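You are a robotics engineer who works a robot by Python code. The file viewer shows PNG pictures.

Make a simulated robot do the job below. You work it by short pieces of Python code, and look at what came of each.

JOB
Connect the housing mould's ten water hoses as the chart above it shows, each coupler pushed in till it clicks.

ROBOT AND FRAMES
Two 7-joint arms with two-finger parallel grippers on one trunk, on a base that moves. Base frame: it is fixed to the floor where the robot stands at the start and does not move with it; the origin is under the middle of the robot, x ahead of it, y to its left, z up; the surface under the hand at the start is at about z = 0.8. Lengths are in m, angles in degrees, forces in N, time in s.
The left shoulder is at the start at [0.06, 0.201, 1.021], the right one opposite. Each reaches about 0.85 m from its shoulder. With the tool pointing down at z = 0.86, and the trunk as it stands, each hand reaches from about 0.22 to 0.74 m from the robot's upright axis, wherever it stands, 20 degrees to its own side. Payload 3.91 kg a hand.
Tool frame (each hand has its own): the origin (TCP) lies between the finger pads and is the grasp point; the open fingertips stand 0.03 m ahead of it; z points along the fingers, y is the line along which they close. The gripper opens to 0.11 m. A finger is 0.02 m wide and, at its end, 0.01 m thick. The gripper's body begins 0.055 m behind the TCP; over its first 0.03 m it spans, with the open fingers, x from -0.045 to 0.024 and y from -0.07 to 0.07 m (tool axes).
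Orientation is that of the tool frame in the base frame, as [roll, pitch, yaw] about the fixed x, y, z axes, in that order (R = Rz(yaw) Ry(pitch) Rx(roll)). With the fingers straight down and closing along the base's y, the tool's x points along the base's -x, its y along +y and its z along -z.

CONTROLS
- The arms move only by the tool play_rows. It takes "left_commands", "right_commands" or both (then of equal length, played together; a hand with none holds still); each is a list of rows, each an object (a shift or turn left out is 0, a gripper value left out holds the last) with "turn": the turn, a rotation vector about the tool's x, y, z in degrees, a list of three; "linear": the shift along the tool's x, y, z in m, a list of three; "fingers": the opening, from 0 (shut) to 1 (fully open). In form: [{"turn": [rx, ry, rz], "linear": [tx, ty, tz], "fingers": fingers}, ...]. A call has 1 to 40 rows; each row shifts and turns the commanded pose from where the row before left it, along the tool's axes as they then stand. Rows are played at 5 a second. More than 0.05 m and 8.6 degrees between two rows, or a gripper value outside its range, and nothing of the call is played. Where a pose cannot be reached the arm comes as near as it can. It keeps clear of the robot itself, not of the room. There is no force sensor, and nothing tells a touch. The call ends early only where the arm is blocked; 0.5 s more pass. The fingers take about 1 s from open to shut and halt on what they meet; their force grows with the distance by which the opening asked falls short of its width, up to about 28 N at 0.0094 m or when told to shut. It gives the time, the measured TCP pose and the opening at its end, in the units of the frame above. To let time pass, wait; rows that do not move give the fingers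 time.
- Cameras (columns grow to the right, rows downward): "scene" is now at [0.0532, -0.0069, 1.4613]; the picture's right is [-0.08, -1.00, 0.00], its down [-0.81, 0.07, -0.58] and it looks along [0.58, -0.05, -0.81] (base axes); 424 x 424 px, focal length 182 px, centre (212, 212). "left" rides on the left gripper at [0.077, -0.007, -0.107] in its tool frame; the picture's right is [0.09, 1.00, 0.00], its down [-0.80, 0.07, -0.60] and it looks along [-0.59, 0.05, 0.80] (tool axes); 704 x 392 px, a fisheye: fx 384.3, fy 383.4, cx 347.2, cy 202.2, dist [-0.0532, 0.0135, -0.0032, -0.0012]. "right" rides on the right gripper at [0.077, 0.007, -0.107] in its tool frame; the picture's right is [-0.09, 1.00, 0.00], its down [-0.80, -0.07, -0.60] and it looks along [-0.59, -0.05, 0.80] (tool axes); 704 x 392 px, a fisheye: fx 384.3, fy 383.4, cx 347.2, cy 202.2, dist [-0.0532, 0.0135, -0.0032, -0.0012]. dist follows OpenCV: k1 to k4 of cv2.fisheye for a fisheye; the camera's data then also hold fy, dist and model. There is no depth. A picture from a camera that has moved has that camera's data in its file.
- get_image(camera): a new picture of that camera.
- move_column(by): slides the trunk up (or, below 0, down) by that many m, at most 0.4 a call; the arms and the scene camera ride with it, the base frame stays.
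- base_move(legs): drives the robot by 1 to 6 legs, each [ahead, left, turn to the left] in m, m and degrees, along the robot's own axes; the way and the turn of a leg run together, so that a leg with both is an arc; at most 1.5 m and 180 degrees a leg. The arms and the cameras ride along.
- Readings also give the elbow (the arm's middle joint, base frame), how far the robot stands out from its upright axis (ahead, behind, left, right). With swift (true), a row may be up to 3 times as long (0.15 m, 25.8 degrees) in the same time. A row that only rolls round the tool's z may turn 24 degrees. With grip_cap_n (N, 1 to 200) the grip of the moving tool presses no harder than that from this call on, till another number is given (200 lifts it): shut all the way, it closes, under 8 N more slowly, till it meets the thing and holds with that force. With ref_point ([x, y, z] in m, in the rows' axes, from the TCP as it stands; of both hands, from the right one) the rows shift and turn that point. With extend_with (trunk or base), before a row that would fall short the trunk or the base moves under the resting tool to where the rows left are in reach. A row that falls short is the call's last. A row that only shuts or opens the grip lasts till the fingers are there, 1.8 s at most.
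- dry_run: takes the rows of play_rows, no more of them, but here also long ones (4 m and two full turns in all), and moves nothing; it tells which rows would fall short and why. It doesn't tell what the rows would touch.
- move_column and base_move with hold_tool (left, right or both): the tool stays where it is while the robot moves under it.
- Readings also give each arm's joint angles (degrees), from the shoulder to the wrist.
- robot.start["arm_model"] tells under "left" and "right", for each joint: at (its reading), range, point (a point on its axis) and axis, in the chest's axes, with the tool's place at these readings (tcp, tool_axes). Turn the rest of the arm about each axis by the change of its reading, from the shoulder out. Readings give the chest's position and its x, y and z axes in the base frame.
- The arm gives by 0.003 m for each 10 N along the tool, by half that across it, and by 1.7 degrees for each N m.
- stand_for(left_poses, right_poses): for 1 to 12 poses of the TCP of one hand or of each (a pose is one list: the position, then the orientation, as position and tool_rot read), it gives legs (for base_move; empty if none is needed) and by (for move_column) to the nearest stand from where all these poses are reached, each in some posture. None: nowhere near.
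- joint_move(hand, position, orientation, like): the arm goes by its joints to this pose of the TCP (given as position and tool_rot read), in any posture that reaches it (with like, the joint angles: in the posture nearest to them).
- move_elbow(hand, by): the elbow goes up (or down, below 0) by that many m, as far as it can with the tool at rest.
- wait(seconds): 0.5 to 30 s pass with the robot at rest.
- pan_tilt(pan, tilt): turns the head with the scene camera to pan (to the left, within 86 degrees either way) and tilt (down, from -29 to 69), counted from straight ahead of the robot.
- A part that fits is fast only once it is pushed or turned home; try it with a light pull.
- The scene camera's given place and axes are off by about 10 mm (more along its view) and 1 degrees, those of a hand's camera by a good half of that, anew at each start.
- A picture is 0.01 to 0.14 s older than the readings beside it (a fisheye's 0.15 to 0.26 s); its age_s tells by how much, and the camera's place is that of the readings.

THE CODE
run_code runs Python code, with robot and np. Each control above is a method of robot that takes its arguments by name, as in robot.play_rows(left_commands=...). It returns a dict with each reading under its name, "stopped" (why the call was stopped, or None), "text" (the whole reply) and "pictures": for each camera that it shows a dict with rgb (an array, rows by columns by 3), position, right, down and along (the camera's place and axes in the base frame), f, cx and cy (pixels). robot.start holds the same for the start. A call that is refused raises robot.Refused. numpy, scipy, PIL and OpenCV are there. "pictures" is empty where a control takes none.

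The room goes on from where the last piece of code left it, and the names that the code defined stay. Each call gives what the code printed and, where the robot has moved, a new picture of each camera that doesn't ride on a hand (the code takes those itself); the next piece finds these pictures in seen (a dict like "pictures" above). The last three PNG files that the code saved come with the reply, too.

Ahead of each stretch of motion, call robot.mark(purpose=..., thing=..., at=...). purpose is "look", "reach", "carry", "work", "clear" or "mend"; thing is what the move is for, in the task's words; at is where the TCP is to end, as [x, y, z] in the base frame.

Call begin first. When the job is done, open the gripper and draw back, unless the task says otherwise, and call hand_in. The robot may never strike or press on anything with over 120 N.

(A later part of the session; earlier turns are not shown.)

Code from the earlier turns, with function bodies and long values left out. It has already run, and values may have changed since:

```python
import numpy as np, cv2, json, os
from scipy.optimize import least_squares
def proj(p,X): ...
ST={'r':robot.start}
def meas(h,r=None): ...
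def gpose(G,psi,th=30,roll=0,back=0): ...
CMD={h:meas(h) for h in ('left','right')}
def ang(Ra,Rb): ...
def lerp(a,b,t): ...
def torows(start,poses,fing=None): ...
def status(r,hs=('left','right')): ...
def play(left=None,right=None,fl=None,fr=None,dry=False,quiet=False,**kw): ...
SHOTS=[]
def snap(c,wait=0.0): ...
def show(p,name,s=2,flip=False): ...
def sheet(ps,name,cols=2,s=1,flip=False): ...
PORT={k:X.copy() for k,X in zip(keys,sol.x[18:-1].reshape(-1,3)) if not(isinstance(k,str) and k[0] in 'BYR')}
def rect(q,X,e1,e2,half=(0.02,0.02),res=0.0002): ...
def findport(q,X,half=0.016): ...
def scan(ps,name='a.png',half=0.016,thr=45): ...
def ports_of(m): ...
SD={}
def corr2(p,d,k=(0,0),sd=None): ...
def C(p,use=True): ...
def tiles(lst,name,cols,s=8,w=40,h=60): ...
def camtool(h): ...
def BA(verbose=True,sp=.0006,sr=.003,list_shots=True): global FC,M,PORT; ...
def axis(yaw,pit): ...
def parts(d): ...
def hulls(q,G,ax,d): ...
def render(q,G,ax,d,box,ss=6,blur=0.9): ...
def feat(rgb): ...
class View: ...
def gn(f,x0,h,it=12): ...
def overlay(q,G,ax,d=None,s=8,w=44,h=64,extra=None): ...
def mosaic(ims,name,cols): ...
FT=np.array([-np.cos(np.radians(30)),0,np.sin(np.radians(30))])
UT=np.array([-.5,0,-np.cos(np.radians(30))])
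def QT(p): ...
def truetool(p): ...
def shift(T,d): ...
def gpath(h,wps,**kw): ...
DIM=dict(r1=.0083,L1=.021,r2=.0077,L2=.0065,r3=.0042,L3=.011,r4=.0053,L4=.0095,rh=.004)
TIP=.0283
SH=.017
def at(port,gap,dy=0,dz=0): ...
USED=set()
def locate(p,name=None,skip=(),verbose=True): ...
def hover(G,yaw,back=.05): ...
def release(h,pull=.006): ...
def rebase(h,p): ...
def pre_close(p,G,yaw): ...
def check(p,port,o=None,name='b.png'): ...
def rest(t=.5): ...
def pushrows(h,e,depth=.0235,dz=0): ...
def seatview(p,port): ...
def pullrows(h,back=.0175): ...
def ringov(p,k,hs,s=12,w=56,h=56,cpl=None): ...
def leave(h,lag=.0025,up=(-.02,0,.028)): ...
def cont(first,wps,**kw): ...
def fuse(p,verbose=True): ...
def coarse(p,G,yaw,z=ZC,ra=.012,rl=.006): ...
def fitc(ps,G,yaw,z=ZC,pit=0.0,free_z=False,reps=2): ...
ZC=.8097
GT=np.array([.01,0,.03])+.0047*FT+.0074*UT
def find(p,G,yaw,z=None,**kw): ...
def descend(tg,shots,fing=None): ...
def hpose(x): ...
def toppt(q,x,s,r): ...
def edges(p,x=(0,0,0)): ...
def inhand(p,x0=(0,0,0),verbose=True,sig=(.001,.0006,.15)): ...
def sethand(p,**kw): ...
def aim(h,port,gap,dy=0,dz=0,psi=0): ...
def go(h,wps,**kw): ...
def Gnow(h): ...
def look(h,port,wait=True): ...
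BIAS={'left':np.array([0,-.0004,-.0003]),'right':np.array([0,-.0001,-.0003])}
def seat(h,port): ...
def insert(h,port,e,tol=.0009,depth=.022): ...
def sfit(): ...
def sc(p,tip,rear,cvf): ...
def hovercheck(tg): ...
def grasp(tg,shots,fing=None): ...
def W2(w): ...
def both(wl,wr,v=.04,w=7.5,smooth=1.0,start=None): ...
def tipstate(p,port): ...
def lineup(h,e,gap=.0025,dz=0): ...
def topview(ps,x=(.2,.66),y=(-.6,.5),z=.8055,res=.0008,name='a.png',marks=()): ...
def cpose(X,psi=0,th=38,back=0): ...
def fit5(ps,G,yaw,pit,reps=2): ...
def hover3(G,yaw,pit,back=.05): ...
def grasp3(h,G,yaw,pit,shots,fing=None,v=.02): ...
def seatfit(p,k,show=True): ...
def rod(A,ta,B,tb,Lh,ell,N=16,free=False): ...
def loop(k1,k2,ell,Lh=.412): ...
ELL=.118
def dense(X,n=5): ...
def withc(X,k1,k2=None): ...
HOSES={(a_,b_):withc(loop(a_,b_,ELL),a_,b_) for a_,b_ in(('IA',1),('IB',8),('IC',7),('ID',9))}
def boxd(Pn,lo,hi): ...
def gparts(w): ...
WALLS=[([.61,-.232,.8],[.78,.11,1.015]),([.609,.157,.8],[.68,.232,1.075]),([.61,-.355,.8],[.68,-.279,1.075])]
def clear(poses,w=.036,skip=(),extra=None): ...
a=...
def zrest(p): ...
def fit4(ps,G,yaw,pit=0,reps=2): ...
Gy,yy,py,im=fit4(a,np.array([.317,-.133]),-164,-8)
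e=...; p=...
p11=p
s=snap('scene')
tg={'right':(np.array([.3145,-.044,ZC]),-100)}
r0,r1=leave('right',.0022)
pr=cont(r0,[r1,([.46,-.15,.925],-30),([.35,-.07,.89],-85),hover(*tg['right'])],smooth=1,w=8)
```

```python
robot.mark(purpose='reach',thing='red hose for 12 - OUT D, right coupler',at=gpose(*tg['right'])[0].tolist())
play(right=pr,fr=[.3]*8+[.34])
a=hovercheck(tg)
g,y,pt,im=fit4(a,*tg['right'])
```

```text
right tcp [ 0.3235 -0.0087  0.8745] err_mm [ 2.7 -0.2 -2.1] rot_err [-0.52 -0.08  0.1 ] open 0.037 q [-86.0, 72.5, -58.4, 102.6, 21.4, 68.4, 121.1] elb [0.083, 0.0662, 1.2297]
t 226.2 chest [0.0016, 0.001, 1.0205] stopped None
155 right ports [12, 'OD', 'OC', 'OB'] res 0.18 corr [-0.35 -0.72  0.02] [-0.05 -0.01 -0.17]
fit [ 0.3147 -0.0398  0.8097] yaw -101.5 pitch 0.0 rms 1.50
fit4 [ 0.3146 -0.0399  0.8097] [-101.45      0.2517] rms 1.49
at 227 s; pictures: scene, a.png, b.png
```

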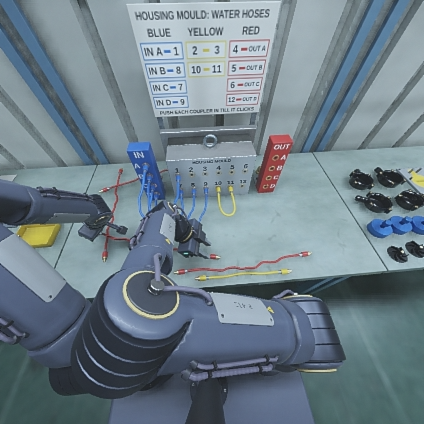

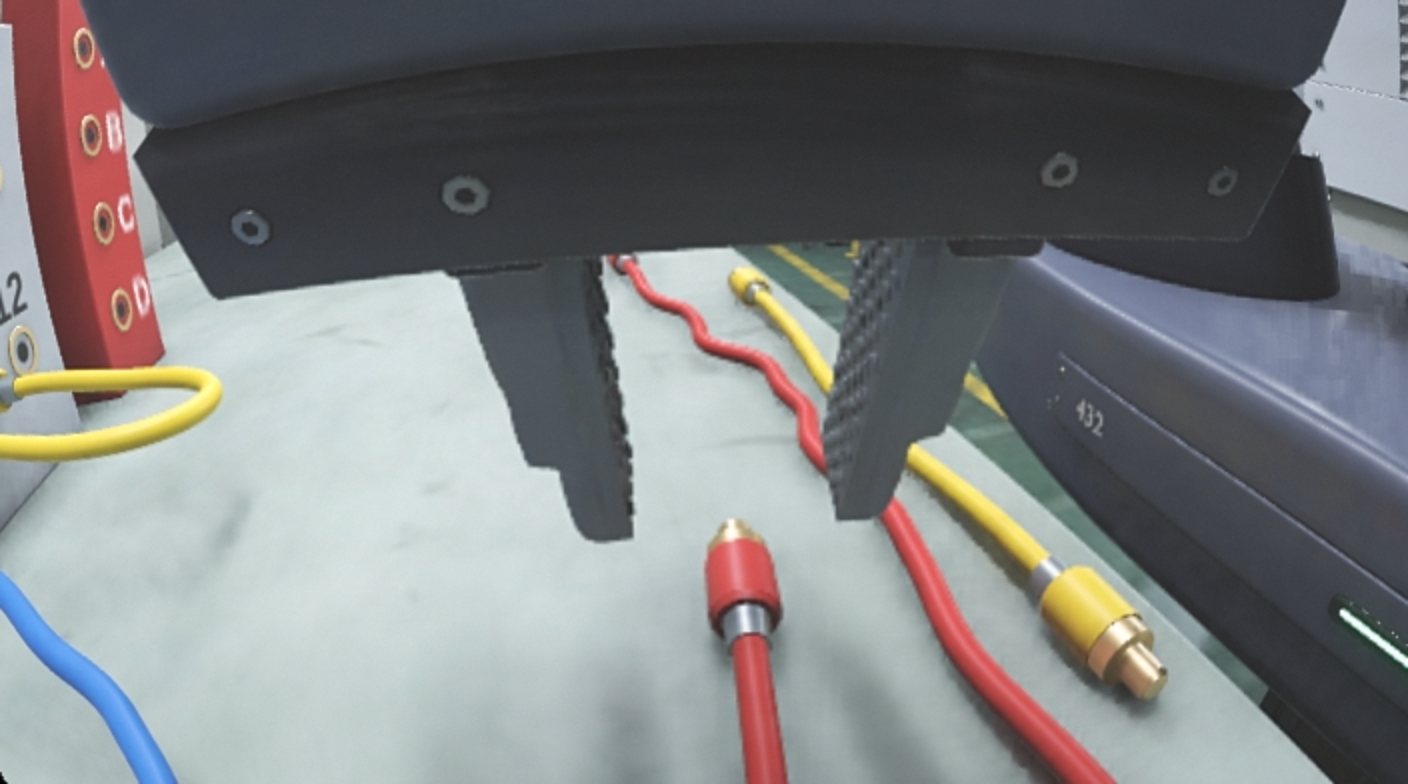

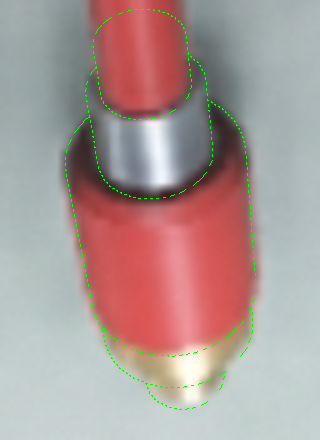

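```python
import inspect
print(tg, USED)
print({h:np.round(Gnow(h),4) for h in ['left','right']})
```

```text
{'right': (array([ 0.3147, -0.0398,  0.8097]), np.float64(-101.46201433868822))} {1, 'IA', 'IB', 7, 8, 9, 10, 11, 'ID', 'IC'}
{'left': array([0.44 , 0.395, 0.835]), 'right': array([ 0.3188, -0.0194,  0.853 ])}
at 227 s; pictures: none, as the robot has not moved
```

```python
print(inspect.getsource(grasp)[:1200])
robot.mark(purpose='reach',thing='red hose for 12 - OUT D, second coupler',at=[float(x) for x in gpose(tg['right'][0],tg['right'][1])[0]])
a=grasp(tg,a)
```

```text
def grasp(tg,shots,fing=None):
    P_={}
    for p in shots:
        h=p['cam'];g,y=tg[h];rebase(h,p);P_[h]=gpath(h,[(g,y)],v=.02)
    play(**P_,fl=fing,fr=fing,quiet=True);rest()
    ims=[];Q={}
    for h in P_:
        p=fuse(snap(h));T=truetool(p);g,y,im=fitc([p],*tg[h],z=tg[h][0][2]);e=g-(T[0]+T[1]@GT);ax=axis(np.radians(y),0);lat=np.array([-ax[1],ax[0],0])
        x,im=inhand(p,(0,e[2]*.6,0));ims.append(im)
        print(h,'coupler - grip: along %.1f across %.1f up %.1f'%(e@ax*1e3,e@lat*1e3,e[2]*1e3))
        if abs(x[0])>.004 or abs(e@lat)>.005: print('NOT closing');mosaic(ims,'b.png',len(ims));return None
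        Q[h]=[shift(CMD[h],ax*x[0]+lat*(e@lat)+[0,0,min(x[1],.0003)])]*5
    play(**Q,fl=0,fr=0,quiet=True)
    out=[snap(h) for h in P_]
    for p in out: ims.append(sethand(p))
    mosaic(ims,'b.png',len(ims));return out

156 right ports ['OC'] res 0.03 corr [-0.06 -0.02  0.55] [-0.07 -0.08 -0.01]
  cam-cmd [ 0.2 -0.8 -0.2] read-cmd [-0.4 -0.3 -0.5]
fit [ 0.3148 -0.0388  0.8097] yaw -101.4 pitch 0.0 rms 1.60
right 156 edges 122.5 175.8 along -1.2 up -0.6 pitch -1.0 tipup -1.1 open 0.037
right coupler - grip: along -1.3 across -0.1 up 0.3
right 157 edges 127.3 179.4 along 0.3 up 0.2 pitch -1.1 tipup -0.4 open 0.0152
at 229 s; pictures: scene, b.png
```

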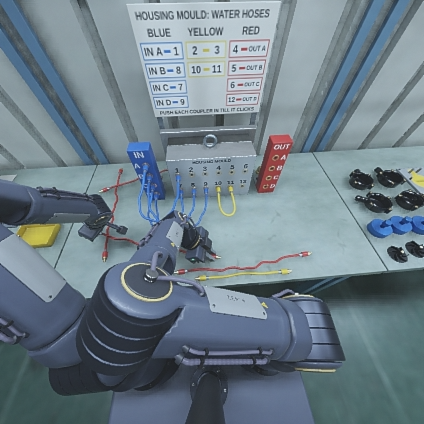

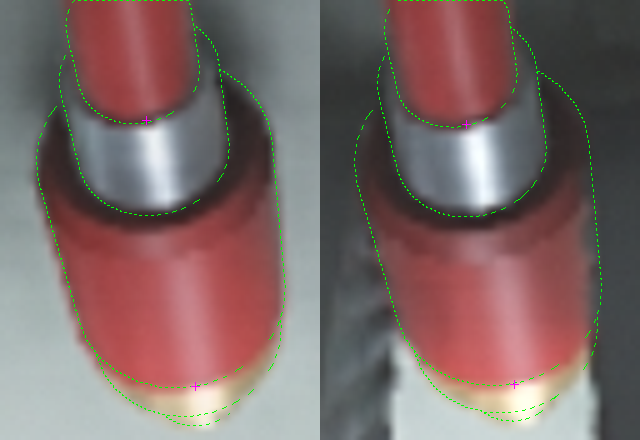

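```python
print(GT,FT,UT,TIP,SH,DIM,ELL,WALLS)
for k,X in HOSES.items(): print(k,np.round(X.min(0),3),np.round(X.max(0),3))
print(ST['r']['text'])
```

```text
[0.0022 0.     0.0259] [-0.866  0.     0.5  ] [-0.5    0.    -0.866] 0.0283 0.017 {'r1': 0.0083, 'L1': 0.021, 'r2': 0.0077, 'L2': 0.0065, 'r3': 0.0042, 'L3': 0.0093, 'r4': 0.0053, 'L4': 0.0095, 'rh': 0.004} 0.118 [([0.61, -0.232, 0.8], [0.78, 0.11, 1.015]), ([0.609, 0.157, 0.8], [0.68, 0.232, 1.075]), ([0.61, -0.355, 0.8], [0.68, -0.279, 1.075])]
('IA', 1) [0.425 0.072 0.89 ] [0.606 0.195 1.005]
('IB', 8) [0.434 0.02  0.826] [0.606 0.184 0.953]
('IC', 7) [0.419 0.069 0.805] [0.606 0.195 0.9  ]
('ID', 9) [ 0.434 -0.034  0.805] [0.606 0.183 0.861]
(10, 11) [ 0.47  -0.15   0.842] [ 0.606 -0.08   0.861]
clock: 229.4
left_position: [0.4362, 0.3862, 0.8603]
left_tool_rot: [-179.9, 30.0, -114.1]
left_opening: 0.0151
left_joint angles: [2.4, 28.2, -13.2, 116.1, -78.0, 36.2, 117.2]
left_elbow: [0.219, 0.3117, 1.2955]
right_position: [0.3156, -0.0275, 0.833]
right_tool_rot: [-179.9, 29.9, 78.9]
right_opening: 0.0152
right_joint angles: [-83.5, 75.4, -55.2, 106.8, 24.6, 60.8, 120.4]
right_elbow: [0.0949, 0.0748, 1.2135]
right joints allow a turn about the tool's z of: [60.0, -360.0]
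trunk travel left (down, up): [-0.465, 0.125]
robot x, y, heading: [-0.0009, -0.0024, -0.1]
stands out: [0.484, 0.287, 0.414, 0.287]
chest position: [0.0016, 0.001, 1.0205]
chest axes: [[1.0, 0.0, -0.0015], [0.0, 1.0, -0.0014], [0.0015, 0.0014, 1.0]]
head pan, tilt: [-4.8, 54.2]
at 229 s; pictures: none, as the robot has not moved
```

```python
wl=[((0.425,0.385,0.87),66),((0.335,0.26,0.90),58),((0.33,0.08,0.925),35),((0.40,-0.06,0.925),15),((0.44,-0.09,0.925),8),((0.445,-0.095,0.925),6)]
wr=[((0.315,-0.045,0.85),-98),((0.33,-0.16,0.89),-75),((0.38,-0.27,0.90),-40),((0.47,-0.305,0.88),-10),aim('right','OD',.04,dz=.003),aim('right','OD',.012)]
pl,pr=both(wl,wr)
clear(pl);clear(pr)
for i in range(0,len(pl),3):
    (p1,R1),(p2,R2)=pl[i],pr[i]
    g1=p1+R1@GT;g2=p2+R2@GT;a1=R1@FT;a2=R2@FT
    X=rod(g1-.0215*a1,-a1,g2-.0215*a2,-a2,.412,ELL)
    dm=min((np.linalg.norm(X[:,None]-H[None],axis=2).min(),k) for k,H in HOSES.items() if isinstance(k[0],str))
    print(i,np.round(g1,3),np.round(g2,3),'low',np.round(X[X[:,2].argmin()],3),'xmin',round(X[:,0].min(),3),dm)
play(left=pl,right=pr,dry=True)
```

```text
rows 18 gap [0.448 0.44  0.433 0.427 0.421 0.412 0.4   0.386 0.372 0.357 0.338 0.316 0.292 0.271 0.257 0.252 0.253 0.256]
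body-('IA', 1) 52mm@3; finger-('IA', 1) 61mm@7; cam-('IA', 1) 62mm@0; wrist-('IA', 1) 75mm@0; finger-(10, 11) 76mm@17; cam-('IC', 7) 87mm@0 of 18
finger-wall 28mm@17; body-wall 42mm@17; cam-('IA', 1) 57mm@0; cam-('IB', 8) 73mm@0; wrist-wall 73mm@17; cam-('IC', 7) 84mm@0 of 18
0 [0.433 0.39  0.851] [ 0.315 -0.042  0.828] low [0.357 0.154 0.808] xmin 0.319 (np.float64(0.0634883830726377), ('IC', 7))
3 [0.371 0.309 0.888] [ 0.324 -0.115  0.874] low [0.307 0.105 0.827] xmin 0.306 (np.float64(0.1117540532237835), ('IC', 7))
6 [0.334 0.207 0.907] [ 0.345 -0.192  0.893] low [0.264 0.011 0.843] xmin 0.262 (np.float64(0.11123669138060097), ('IA', 1))
9 [0.333 0.095 0.922] [ 0.378 -0.259  0.898] low [ 0.256 -0.109  0.853] xmin 0.244 (np.float64(0.12673595428479903), ('IA', 1))
12 [ 0.375 -0.009  0.925] [ 0.437 -0.292  0.887] low [ 0.281 -0.185  0.842] xmin 0.265 (np.float64(0.1490768221481163), ('ID', 9))
15 [ 0.428 -0.081  0.925] [ 0.523 -0.305  0.859] low [ 0.365 -0.252  0.822] xmin 0.321 (np.float64(0.13902683198386062), ('ID', 9))
every row is in reach
at 229 s; pictures: scene
```

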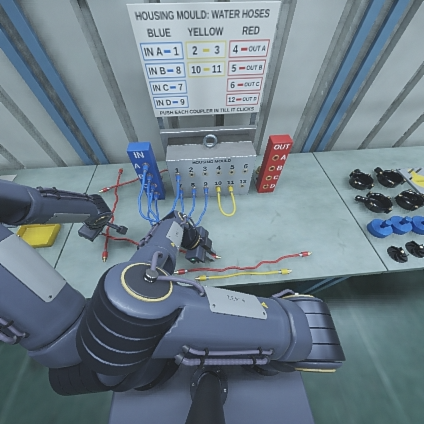

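```python
robot.mark(purpose='carry',thing='red hose to OUT D and 12',at=[float(x) for x in pr[-1][0]])
r=play(left=pl,right=pr)
p,e,im=look('right','OD');mosaic([im],'b.png',1);show(p,'a.png',flip=True)
```

```text
left tcp [ 0.4325 -0.096   0.9475] err_mm [-1.5  0.2 -1.1] rot_err [-0.2  -0.52  0.05] open 0.0151 q [-37.1, 45.3, 18.4, 99.6, -66.9, 56.9, 99.8] elb [0.2506, 0.1471, 1.2965]
right tcp [ 0.5577 -0.3031  0.8696] err_mm [-0.2  2.  -0.4] rot_err [0.09 0.24 0.15] open 0.0153 q [5.3, 33.2, -9.4, 103.4, -31.6, 10.4, 12.1] elb [0.2455, -0.3153, 1.2824]
t 234.2 chest [0.0028, -0.0012, 1.0211] stopped None
158 right ports [12] res 0.03 corr [-0.64  1.41  0.03] [0.01 0.   0.05]
right 158 edges 125.3 179.4 along 0.1 up 0.1 pitch 0.3 tipup 0.2 open 0.0153
right tip - port OD mm [-12.46   2.37   0.44] yaw 0.09 pitch 1.27
at 235 s; pictures: scene, b.png, a.png
```

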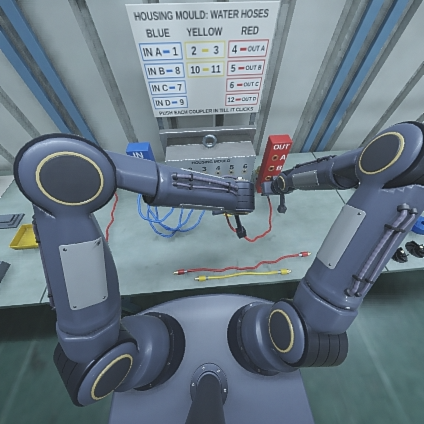

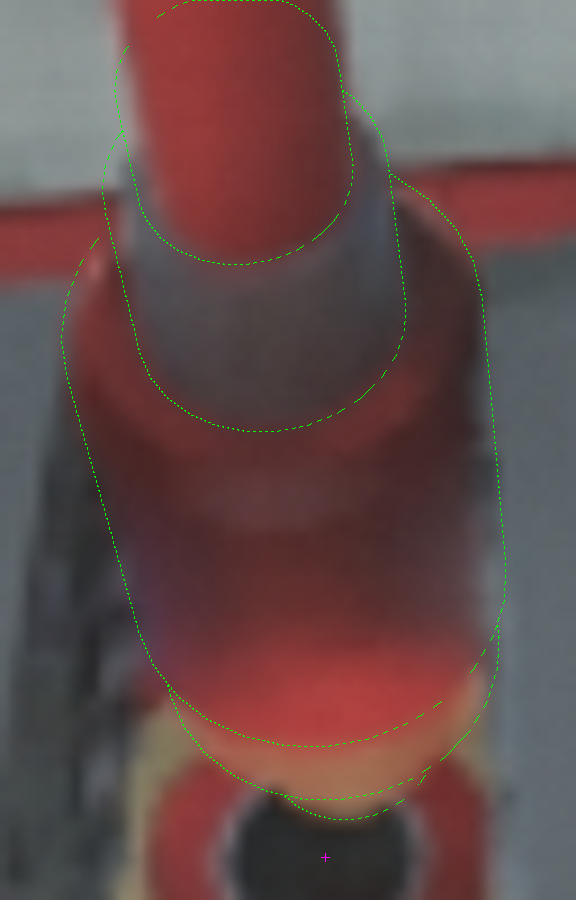

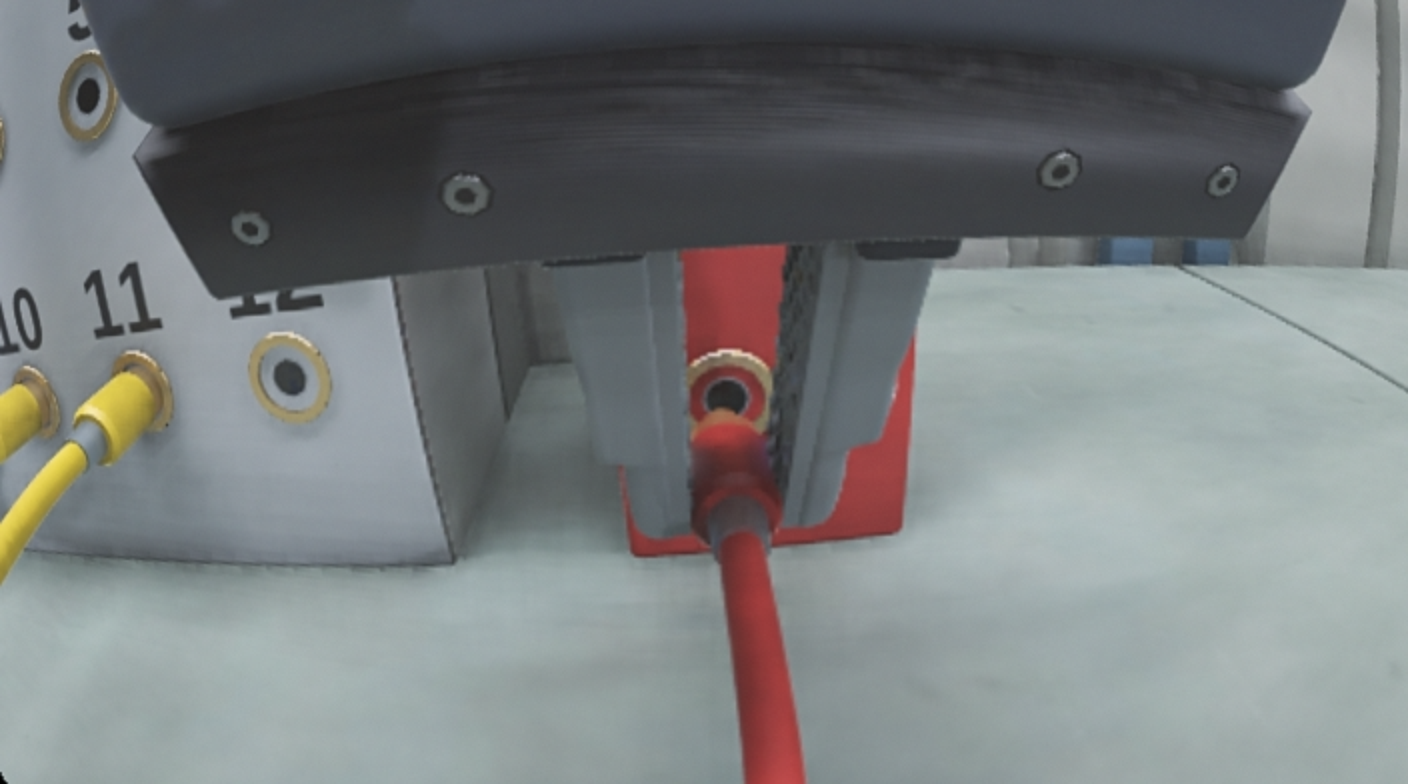

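```python
o11=seatfit(p,11)
p158=p
robot.mark(purpose='work',thing='red coupler into OUT D',at=[float(x) for x in aim('right','OD',-.012)[0]])
ok=insert('right','OD',e,tol=.0012);print(ok)
mosaic([o11],'a.png',1)
```

```text
11 shot 158 depth past nominal 1.4 mm, yaw -0.4 pitch 3.7
159 right ports [12] res 0.03 corr [-0.42  2.14  1.17] [ 0.05 -0.02  0.04]
right 159 edges 125.2 179.4 along 0.1 up 0.1 pitch 0.4 tipup 0.3 open 0.0153
right tip - port OD mm [-2.03 -0.1   0.33] yaw 0.10 pitch 0.36
right 160 edges 123.8 180.0 along 0.2 up 0.1 pitch 2.1 tipup 1.2 open 0.0153
right tip - port OD mm [10.95 -0.03 -0.03] yaw -0.14 pitch -1.18
lag 11.1
right 161 edges 123.8 180.0 along 0.2 up 0.1 pitch 2.1 tipup 1.2 open 0.0153
right tip - port OD mm [ 9.9  -0.75  0.62] yaw 0.10 pitch 0.60
moved under the pull -1.0 mm
True
at 239 s; pictures: scene, b.png, a.png
```

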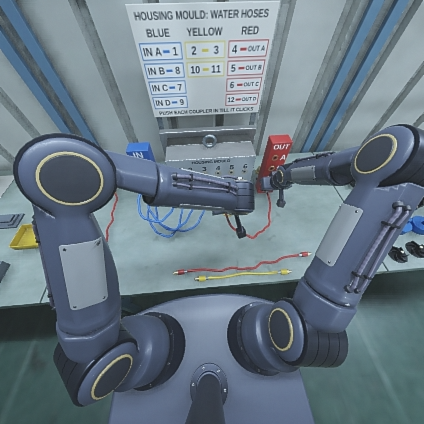

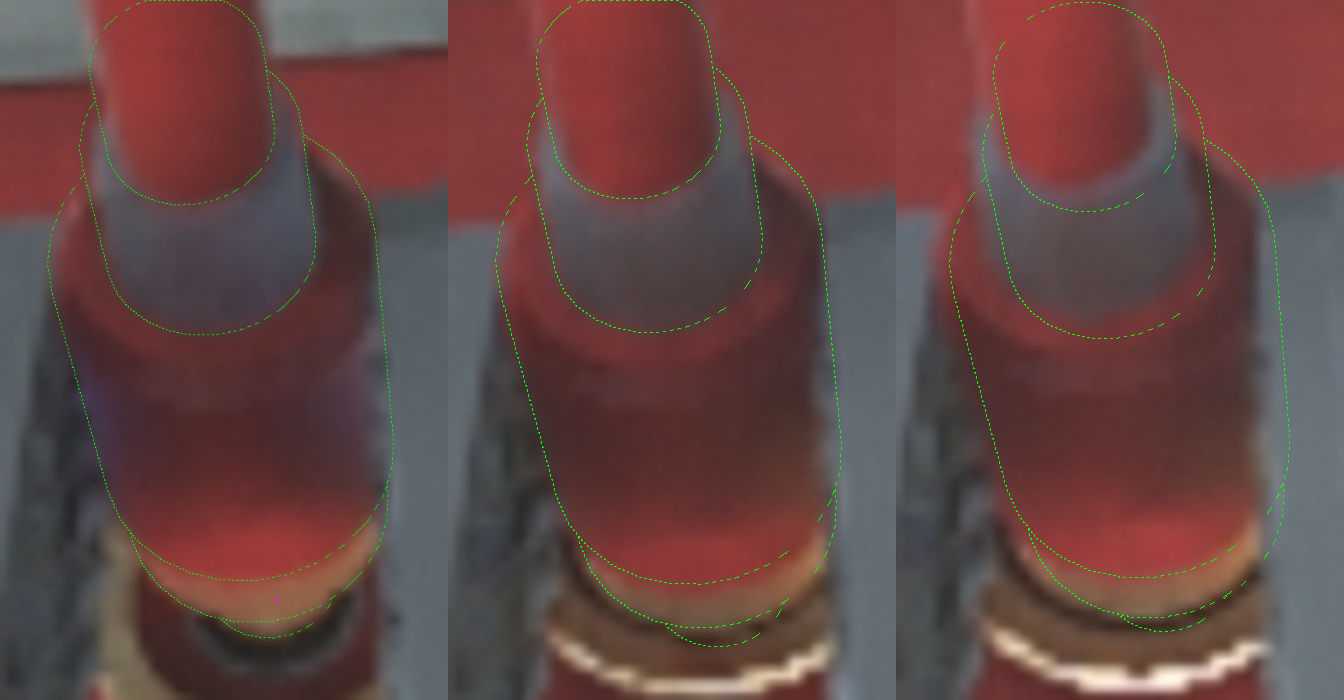

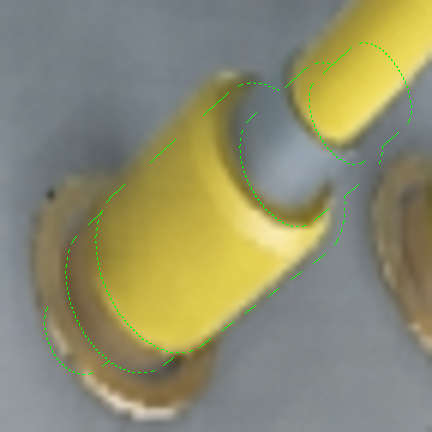

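```python
ims=[]
for i in (160,161):
    q=SHOTS[i];uv=proj(C(q),PORT['OD'][None])[0];print(i,uv,np.round(truetool(q)[0],4))
    im=q['rgb'][150:230,300:380]
    ims.append(cv2.resize(im,None,fx=8,fy=8,interpolation=cv2.INTER_CUBIC))
mosaic(ims,'a.png',2)
print(np.round(CMD['right'][0],4),np.round(meas('right')[0],4))
```

```text
160 [341.3888 168.7343] [ 0.5822 -0.3051  0.8712]
161 [343.3886 169.1148] [ 0.5804 -0.306   0.8706]
[ 0.5797 -0.3073  0.8698] [ 0.5793 -0.3065  0.8696]
at 239 s; pictures: a.png
```

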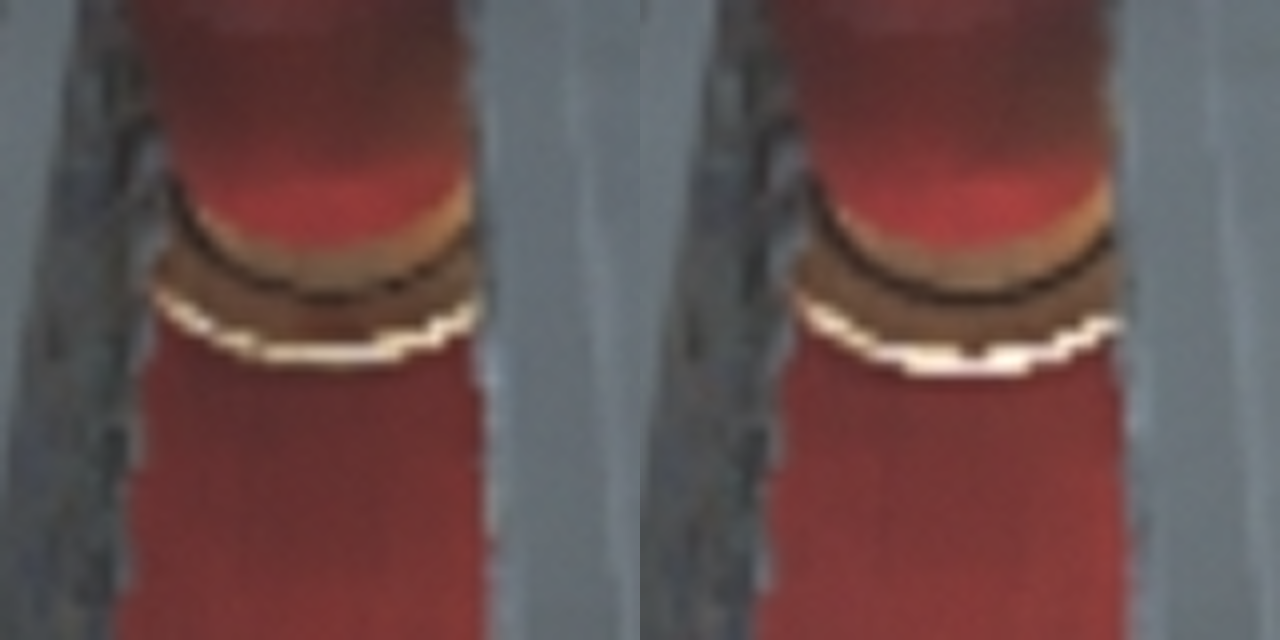

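```python
r0,r1=leave('right',.0015)
pr=cont(r0,[r1,((0.51,-0.37,0.94),-10),((0.45,-0.39,0.98),-30)],smooth=.8)
pl=[CMD['left']]*5+go('left',[((0.49,-0.185,0.90),0),aim('left',12,.04,dz=.003),aim('left',12,.012)],smooth=.8,v=.03)
print(len(pl),len(pr));clear(pl,w=.017);clear(pr)
N=max(len(pl),len(pr))
print(np.round([np.linalg.norm(pl[min(i,len(pl)-1)][0]-pr[min(i,len(pr)-1)][0]) for i in range(N)],3))
r=play(left=pl,right=pr,dry=True)
if 'every row' in r['text']:
    robot.mark(purpose='carry',thing='red coupler to port 12',at=[float(x) for x in pl[-1][0]])
    r=play(left=pl,right=pr,fr=.3)
    p,e,im=look('left',12);mosaic([im],'b.png',1);show(p,'a.png',flip=True)
```

```text
13 11
finger-(10, 11) 20mm@11; finger-wall 27mm@12; body-wall 42mm@12; body-(10, 11) 62mm@12; wrist-wall 73mm@12; cam-(10, 11) 85mm@12 of 13
finger-wall 5mm@0; body-wall 17mm@0; wrist-wall 47mm@0; body-(10, 11) 98mm@0; finger-(10, 11) 122mm@3; cam-wall 126mm@0 of 11
[0.269 0.269 0.269 0.26  0.255 0.247 0.232 0.218 0.208 0.217 0.233 0.246 0.253]
every row is in reach
left tcp [ 0.5596 -0.1931  0.8848] err_mm [1.1 2.6 0.5] rot_err [ 0.   -0.02 -0.  ] open 0.015 q [-35.5, 71.7, 18.2, 62.2, -68.9, 56.4, 79.8] elb [0.3212, 0.0627, 1.1842]
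right tcp [ 0.4403 -0.3846  1.0025] err_mm [-0.1 -0.1 -1.1] rot_err [0.28 0.3  0.05] open 0.0331 q [-2.9, 3.6, -16.6, 113.3, -44.0, 35.2, 42.3] elb [0.082, -0.3166, 1.3372]
t 244.6 chest [0.0018, -0.0021, 1.0208] stopped None
no ports seen
left 162 edges 136.0 188.2 along -0.4 up -0.3 pitch 1.6 tipup 0.5 open 0.015
left tip - port 12 mm [-10.97   0.16   3.21] yaw -0.09 pitch 3.21
at 245 s; pictures: scene, b.png, a.png
```

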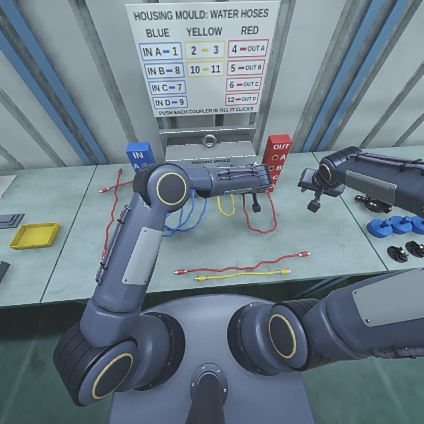

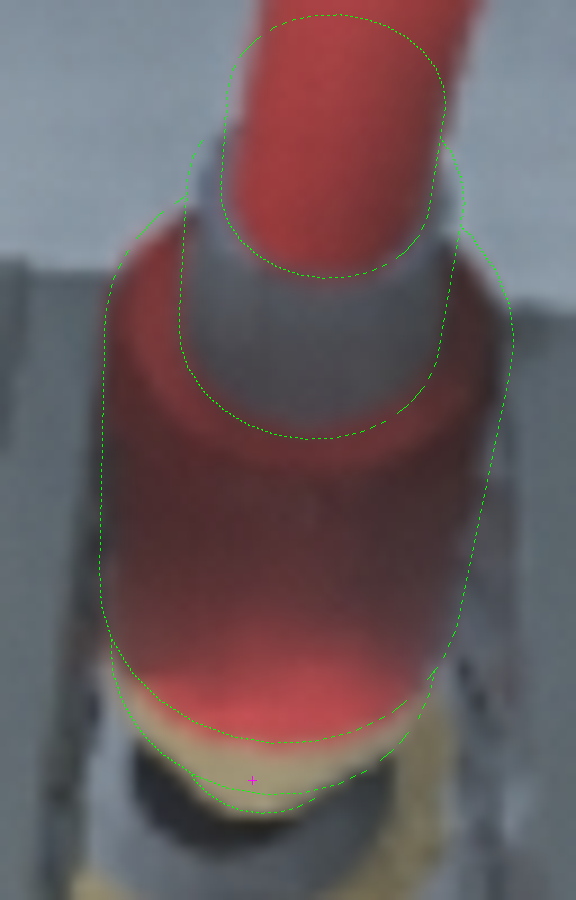

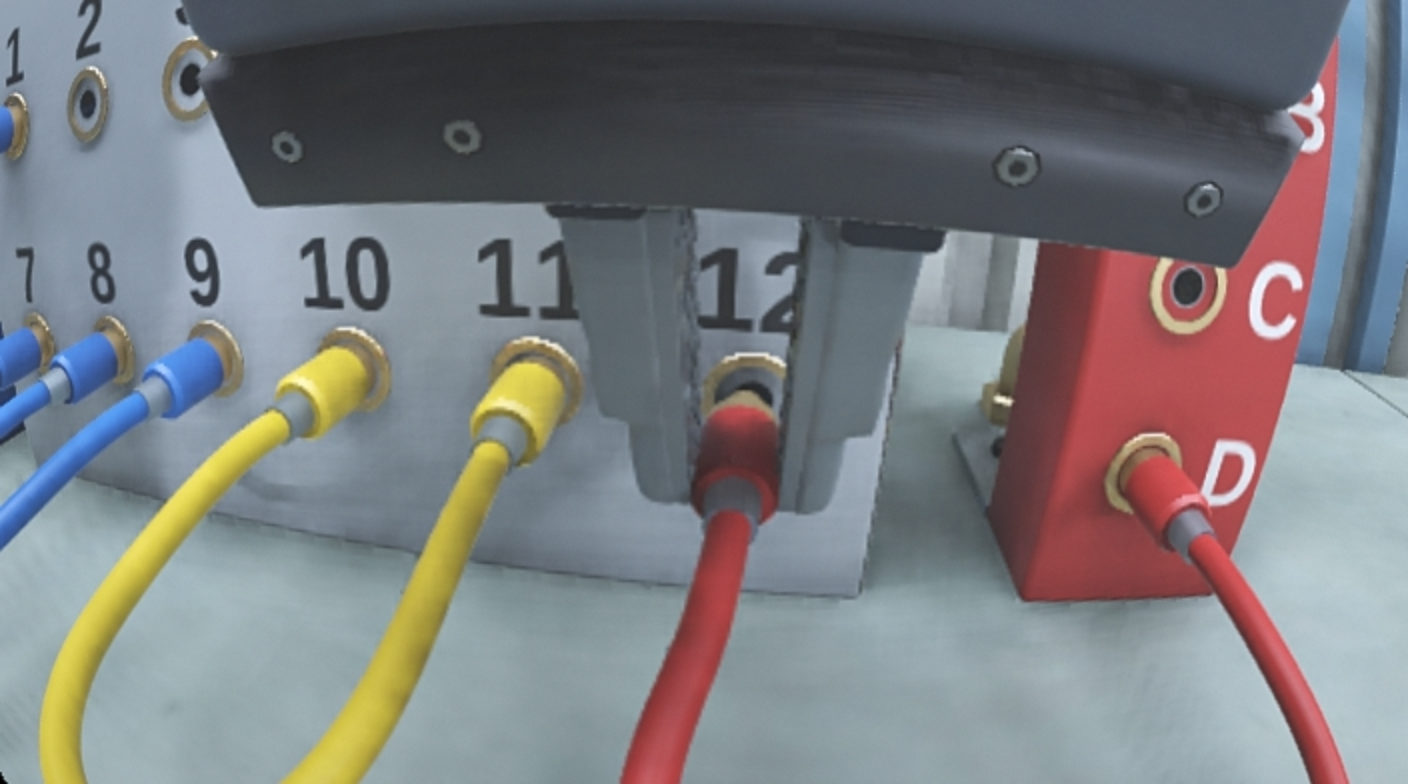

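```python
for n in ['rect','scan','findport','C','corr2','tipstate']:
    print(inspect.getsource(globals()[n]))
print({k:np.round(v,4).tolist() for k,v in PORT.items()})
p162=p
print([x[1:] for x in scan([p],half=.013,thr=30)])
for k in ('OC',2): print(findport(C(p),PORT[k],.013)[:3])
print(type(SHOTS),len(SHOTS),BIAS)
for i in (SHOTS if isinstance(SHOTS,dict) else range(len(SHOTS))):
    q=SHOTS[i]
    if q['cam']!='scene' and q['along'][0]>.6 and q['position'][0]>.25: print(i,q['cam'][0],np.round(q['position'],2).tolist(),i in SD,end=' | ')
```

```text
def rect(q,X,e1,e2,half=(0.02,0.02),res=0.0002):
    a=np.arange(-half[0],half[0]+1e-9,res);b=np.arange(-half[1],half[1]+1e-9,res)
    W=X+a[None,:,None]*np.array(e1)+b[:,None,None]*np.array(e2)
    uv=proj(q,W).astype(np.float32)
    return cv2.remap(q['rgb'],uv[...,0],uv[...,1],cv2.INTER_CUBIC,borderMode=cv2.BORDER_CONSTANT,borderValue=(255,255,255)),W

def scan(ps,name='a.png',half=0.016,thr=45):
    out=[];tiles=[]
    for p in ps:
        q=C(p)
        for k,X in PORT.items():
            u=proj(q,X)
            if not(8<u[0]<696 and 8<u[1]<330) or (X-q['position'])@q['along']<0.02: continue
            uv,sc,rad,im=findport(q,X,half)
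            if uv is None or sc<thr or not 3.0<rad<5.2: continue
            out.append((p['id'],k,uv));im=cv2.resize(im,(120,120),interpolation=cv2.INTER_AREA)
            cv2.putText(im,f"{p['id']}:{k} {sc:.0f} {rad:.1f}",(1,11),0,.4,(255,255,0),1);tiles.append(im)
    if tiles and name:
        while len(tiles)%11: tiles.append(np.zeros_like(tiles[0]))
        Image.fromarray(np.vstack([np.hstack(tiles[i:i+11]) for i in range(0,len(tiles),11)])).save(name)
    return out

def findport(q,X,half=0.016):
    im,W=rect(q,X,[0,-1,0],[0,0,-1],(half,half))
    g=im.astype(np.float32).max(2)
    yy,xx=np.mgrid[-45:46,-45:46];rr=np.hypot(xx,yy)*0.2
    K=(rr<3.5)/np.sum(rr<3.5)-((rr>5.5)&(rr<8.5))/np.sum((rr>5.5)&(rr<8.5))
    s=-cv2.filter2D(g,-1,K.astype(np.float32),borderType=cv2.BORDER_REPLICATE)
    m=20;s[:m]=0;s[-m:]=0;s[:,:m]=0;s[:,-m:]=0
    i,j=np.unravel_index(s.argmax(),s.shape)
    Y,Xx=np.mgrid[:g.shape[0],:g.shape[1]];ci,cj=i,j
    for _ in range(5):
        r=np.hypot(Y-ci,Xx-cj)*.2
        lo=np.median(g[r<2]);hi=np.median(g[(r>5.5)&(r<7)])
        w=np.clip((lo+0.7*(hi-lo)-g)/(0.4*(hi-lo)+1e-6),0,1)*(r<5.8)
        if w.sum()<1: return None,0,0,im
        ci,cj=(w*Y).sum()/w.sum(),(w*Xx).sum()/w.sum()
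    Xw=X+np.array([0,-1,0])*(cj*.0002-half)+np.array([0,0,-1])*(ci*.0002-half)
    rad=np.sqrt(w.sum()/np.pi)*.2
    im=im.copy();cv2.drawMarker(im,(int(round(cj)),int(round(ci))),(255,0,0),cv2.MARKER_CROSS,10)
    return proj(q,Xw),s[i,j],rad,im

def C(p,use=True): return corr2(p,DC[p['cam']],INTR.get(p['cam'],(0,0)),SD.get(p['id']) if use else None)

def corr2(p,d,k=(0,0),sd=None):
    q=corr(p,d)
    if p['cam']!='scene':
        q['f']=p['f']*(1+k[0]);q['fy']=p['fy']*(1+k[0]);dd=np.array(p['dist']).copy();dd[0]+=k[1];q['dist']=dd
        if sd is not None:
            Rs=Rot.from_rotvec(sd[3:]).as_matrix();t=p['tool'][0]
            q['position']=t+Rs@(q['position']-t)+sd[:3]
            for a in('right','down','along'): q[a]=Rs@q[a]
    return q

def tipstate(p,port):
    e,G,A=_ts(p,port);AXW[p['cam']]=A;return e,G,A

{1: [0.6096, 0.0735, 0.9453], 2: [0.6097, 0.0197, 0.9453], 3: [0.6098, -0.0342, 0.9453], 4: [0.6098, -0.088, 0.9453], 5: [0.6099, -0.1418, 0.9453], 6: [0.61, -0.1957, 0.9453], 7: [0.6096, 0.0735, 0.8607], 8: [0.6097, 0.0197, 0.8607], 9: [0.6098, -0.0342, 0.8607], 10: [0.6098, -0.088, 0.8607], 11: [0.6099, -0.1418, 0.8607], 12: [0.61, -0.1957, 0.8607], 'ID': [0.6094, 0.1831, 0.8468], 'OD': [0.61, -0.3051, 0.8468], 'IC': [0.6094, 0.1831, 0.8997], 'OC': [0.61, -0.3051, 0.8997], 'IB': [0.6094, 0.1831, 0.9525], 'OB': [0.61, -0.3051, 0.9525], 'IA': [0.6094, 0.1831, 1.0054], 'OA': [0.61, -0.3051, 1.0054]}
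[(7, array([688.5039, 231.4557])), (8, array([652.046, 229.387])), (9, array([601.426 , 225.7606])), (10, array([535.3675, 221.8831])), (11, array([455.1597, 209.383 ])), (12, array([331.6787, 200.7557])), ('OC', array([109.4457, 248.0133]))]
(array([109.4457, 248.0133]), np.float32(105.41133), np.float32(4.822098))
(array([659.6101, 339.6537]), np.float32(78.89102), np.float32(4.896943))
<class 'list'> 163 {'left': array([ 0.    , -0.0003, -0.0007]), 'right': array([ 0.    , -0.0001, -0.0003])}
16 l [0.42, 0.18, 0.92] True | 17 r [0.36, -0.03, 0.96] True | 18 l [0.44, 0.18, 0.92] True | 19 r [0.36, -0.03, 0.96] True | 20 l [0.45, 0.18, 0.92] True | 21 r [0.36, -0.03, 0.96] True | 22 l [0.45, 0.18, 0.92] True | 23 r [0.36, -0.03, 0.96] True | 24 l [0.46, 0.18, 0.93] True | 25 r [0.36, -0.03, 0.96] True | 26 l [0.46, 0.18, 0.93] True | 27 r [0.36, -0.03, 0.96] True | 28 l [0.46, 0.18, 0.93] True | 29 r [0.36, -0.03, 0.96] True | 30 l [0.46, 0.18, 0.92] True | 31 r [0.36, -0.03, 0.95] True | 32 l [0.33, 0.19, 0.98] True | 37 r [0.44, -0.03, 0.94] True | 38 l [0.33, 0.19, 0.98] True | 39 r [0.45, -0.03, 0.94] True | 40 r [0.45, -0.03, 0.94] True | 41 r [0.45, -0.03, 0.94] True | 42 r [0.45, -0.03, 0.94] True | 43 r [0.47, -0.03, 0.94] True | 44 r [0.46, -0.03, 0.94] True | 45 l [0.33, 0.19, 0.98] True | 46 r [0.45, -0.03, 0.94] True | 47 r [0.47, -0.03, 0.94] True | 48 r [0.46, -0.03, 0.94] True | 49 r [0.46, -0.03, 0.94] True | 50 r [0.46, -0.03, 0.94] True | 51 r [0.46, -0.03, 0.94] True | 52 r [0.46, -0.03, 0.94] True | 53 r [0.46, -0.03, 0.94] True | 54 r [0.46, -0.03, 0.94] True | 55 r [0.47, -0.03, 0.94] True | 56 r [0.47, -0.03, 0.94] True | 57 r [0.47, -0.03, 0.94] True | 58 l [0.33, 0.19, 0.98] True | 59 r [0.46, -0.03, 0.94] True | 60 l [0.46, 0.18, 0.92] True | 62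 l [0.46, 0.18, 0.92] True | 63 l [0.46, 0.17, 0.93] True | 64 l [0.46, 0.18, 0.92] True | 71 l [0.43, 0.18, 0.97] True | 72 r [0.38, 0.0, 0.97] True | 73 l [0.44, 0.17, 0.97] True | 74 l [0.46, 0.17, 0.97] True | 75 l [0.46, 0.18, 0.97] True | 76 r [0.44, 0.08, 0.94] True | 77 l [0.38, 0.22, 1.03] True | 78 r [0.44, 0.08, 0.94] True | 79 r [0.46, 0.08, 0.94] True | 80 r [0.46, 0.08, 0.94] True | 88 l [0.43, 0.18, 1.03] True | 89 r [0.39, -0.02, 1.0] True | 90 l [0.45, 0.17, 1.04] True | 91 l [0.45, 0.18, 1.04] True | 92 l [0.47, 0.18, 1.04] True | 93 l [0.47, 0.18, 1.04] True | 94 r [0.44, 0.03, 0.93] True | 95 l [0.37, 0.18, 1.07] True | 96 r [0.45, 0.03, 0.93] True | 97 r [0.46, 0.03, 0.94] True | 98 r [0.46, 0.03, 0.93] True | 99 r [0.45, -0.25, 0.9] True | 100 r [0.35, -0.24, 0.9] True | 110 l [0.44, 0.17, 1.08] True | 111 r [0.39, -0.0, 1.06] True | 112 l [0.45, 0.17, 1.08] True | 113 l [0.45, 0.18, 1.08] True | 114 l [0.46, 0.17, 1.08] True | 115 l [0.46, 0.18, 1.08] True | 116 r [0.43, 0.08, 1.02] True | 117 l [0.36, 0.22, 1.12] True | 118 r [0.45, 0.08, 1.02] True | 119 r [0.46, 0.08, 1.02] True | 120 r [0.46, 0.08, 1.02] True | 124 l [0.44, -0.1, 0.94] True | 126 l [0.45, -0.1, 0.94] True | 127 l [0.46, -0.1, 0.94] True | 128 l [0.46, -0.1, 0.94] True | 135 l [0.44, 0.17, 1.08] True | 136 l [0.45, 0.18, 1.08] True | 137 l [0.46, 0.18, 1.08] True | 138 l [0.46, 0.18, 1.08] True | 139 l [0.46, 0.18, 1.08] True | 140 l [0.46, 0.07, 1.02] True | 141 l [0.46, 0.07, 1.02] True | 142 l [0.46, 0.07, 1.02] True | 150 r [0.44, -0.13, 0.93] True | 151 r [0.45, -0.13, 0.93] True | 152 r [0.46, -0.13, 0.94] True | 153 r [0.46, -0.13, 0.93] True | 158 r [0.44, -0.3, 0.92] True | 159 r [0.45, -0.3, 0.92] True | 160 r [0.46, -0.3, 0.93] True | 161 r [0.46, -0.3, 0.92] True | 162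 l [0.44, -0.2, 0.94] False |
at 245 s; pictures: a.png
```

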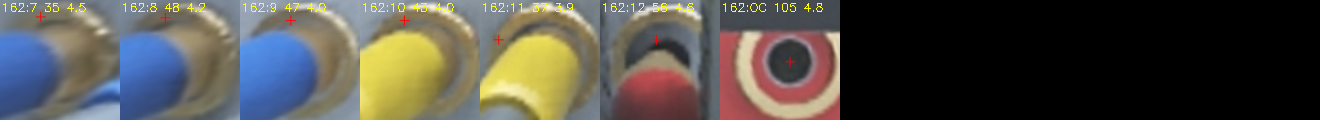

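```python
ims=[]
for i in (17,111,116,99,100,124,150,162):
    im,W=rect(C(SHOTS[i]),np.array([.61,-.125,.93]),[0,-1,0],[0,0,-1],(.235,.1),res=.0007)
    im=im.copy();cv2.putText(im,str(i),(3,20),0,.7,(255,0,255),2)
    for k,X in PORT.items():
        cv2.drawMarker(im,(int(round((.11-X[1])/.0007)),int(round((1.03-X[2])/.0007))),(0,255,0),cv2.MARKER_CROSS,5)
    ims.append(im)
mosaic(ims,'a.png',2)
```

```text
at 245 s; pictures: a.png
```

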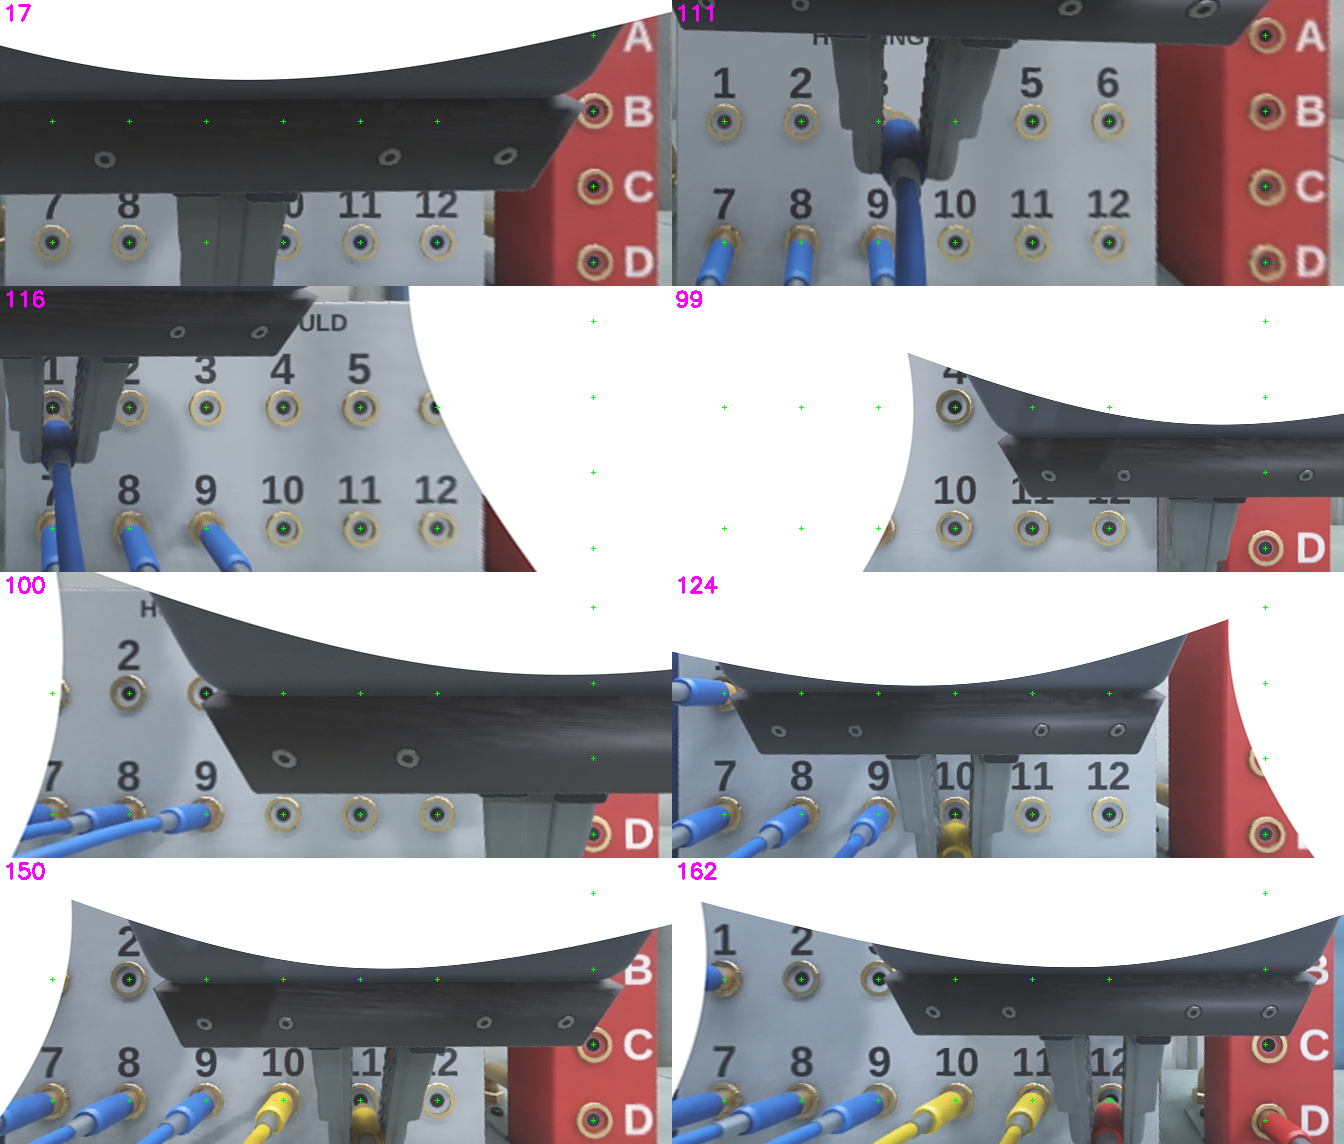

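```python
REF={1:111,2:111,3:116,4:116,5:111,6:111,7:124,8:124,9:124,10:150,11:124,12:124,'OA':111,'OB':111,'OC':162,'OD':99}
RES=.00025
def lmh(k): return (.0125,.0135) if isinstance(k,str) else ((.0175,.0125) if k>9 else (.011,.0125))
LM={k:PORT[k]+([0,-.031,0] if isinstance(k,str) else [0,0,.0265]) for k in REF}
def gr(im): return cv2.GaussianBlur(im[...,1].astype(np.float32),(0,0),1.5)
TPL={k:gr(rect(C(SHOTS[i]),LM[k],[0,-1,0],[0,0,-1],lmh(k),RES)[0]) for k,i in REF.items()}
def match(q,k,thr=.9,m=.005):
    h=lmh(k);X=LM[k]
    if (X-q['position'])@q['along']<.02: return None
    u=proj(q,X+np.array([[0,a*h[0],b*h[1]] for a in(-1,1) for b in(-1,1)]))
    if u[:,0].min()<2 or u[:,0].max()>701 or u[:,1].min()<2 or u[:,1].max()>389: return None
    g=gr(rect(q,X,[0,-1,0],[0,0,-1],(h[0]+m,h[1]+m),RES)[0]);s=cv2.matchTemplate(g,TPL[k],cv2.TM_CCOEFF_NORMED)
    i,j=np.unravel_index(s.argmax(),s.shape)
    if s[i,j]<thr or not(0<i<s.shape[0]-1 and 0<j<s.shape[1]-1): return None
    sub=lambda a,b,c:.5*(a-c)/(a-2*b+c)
    di=i+sub(s[i-1,j],s[i,j],s[i+1,j]);dj=j+sub(s[i,j-1],s[i,j],s[i,j+1])
    return proj(q,X+np.array([0,-(dj*RES-m),-(di*RES-m)])),s[i,j]
OB={k:[] for k in REF}
good=[16,17,18,19,20,32,37,39,40,41,42,71,72,73,76,77,78,88,89,90,94,95,96,99,100,110,111,112,116,117,118,124,126,150,151,158,159]
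for i in good:
    q=C(SHOTS[i])
    for k in REF:
        m_=match(q,k,.93)
        if m_: OB[k].append((q,m_[0],i))
for k in REF:
    o=OB[k]
    f=lambda d:np.r_[np.concatenate([proj(q,LM[k]+d)-u for q,u,_ in o])/.3,d/[.001,.003,.003]]
    s=least_squares(f,np.zeros(3),loss='soft_l1',x_scale=1e-3)
    print(k,len(o),np.round(s.x*1e3,2),'rms',np.round(np.sqrt(np.mean((s.fun[:-3]*.3)**2)),2))
    OB[k]=(o,s.x)
```

```text
1 7 [ 0.32  0.19 -0.28] rms 0.12
2 9 [ 0.36  0.07 -0.29] rms 0.08
3 1 [ 0. -0.  0.] rms 0.0
4 1 [-0. -0. -0.] rms 0.0
5 3 [ 0.4  -0.27 -0.26] rms 0.06
6 1 [-0.  0. -0.] rms 0.0
7 19 [ 0.33  1.12 -0.2 ] rms 0.21
8 24 [ 0.4   0.85 -0.21] rms 0.19
9 4 [ 0.55  0.44 -0.16] rms 0.21
10 3 [0.46 0.1  0.12] rms 0.23
11 2 [0.04 0.02 0.04] rms 0.09
12 12 [ 0.29 -0.21 -0.05] rms 0.05
OA 1 [ 0.    0.01 -0.  ] rms 0.0
OB 6 [ 0.19 -0.27 -0.13] rms 0.03
OC 7 [0.23 2.37 0.3 ] rms 0.06
OD 9 [ 0.12 -0.04 -0.05] rms 0.07
at 245 s; pictures: none, as the robot has not moved
```

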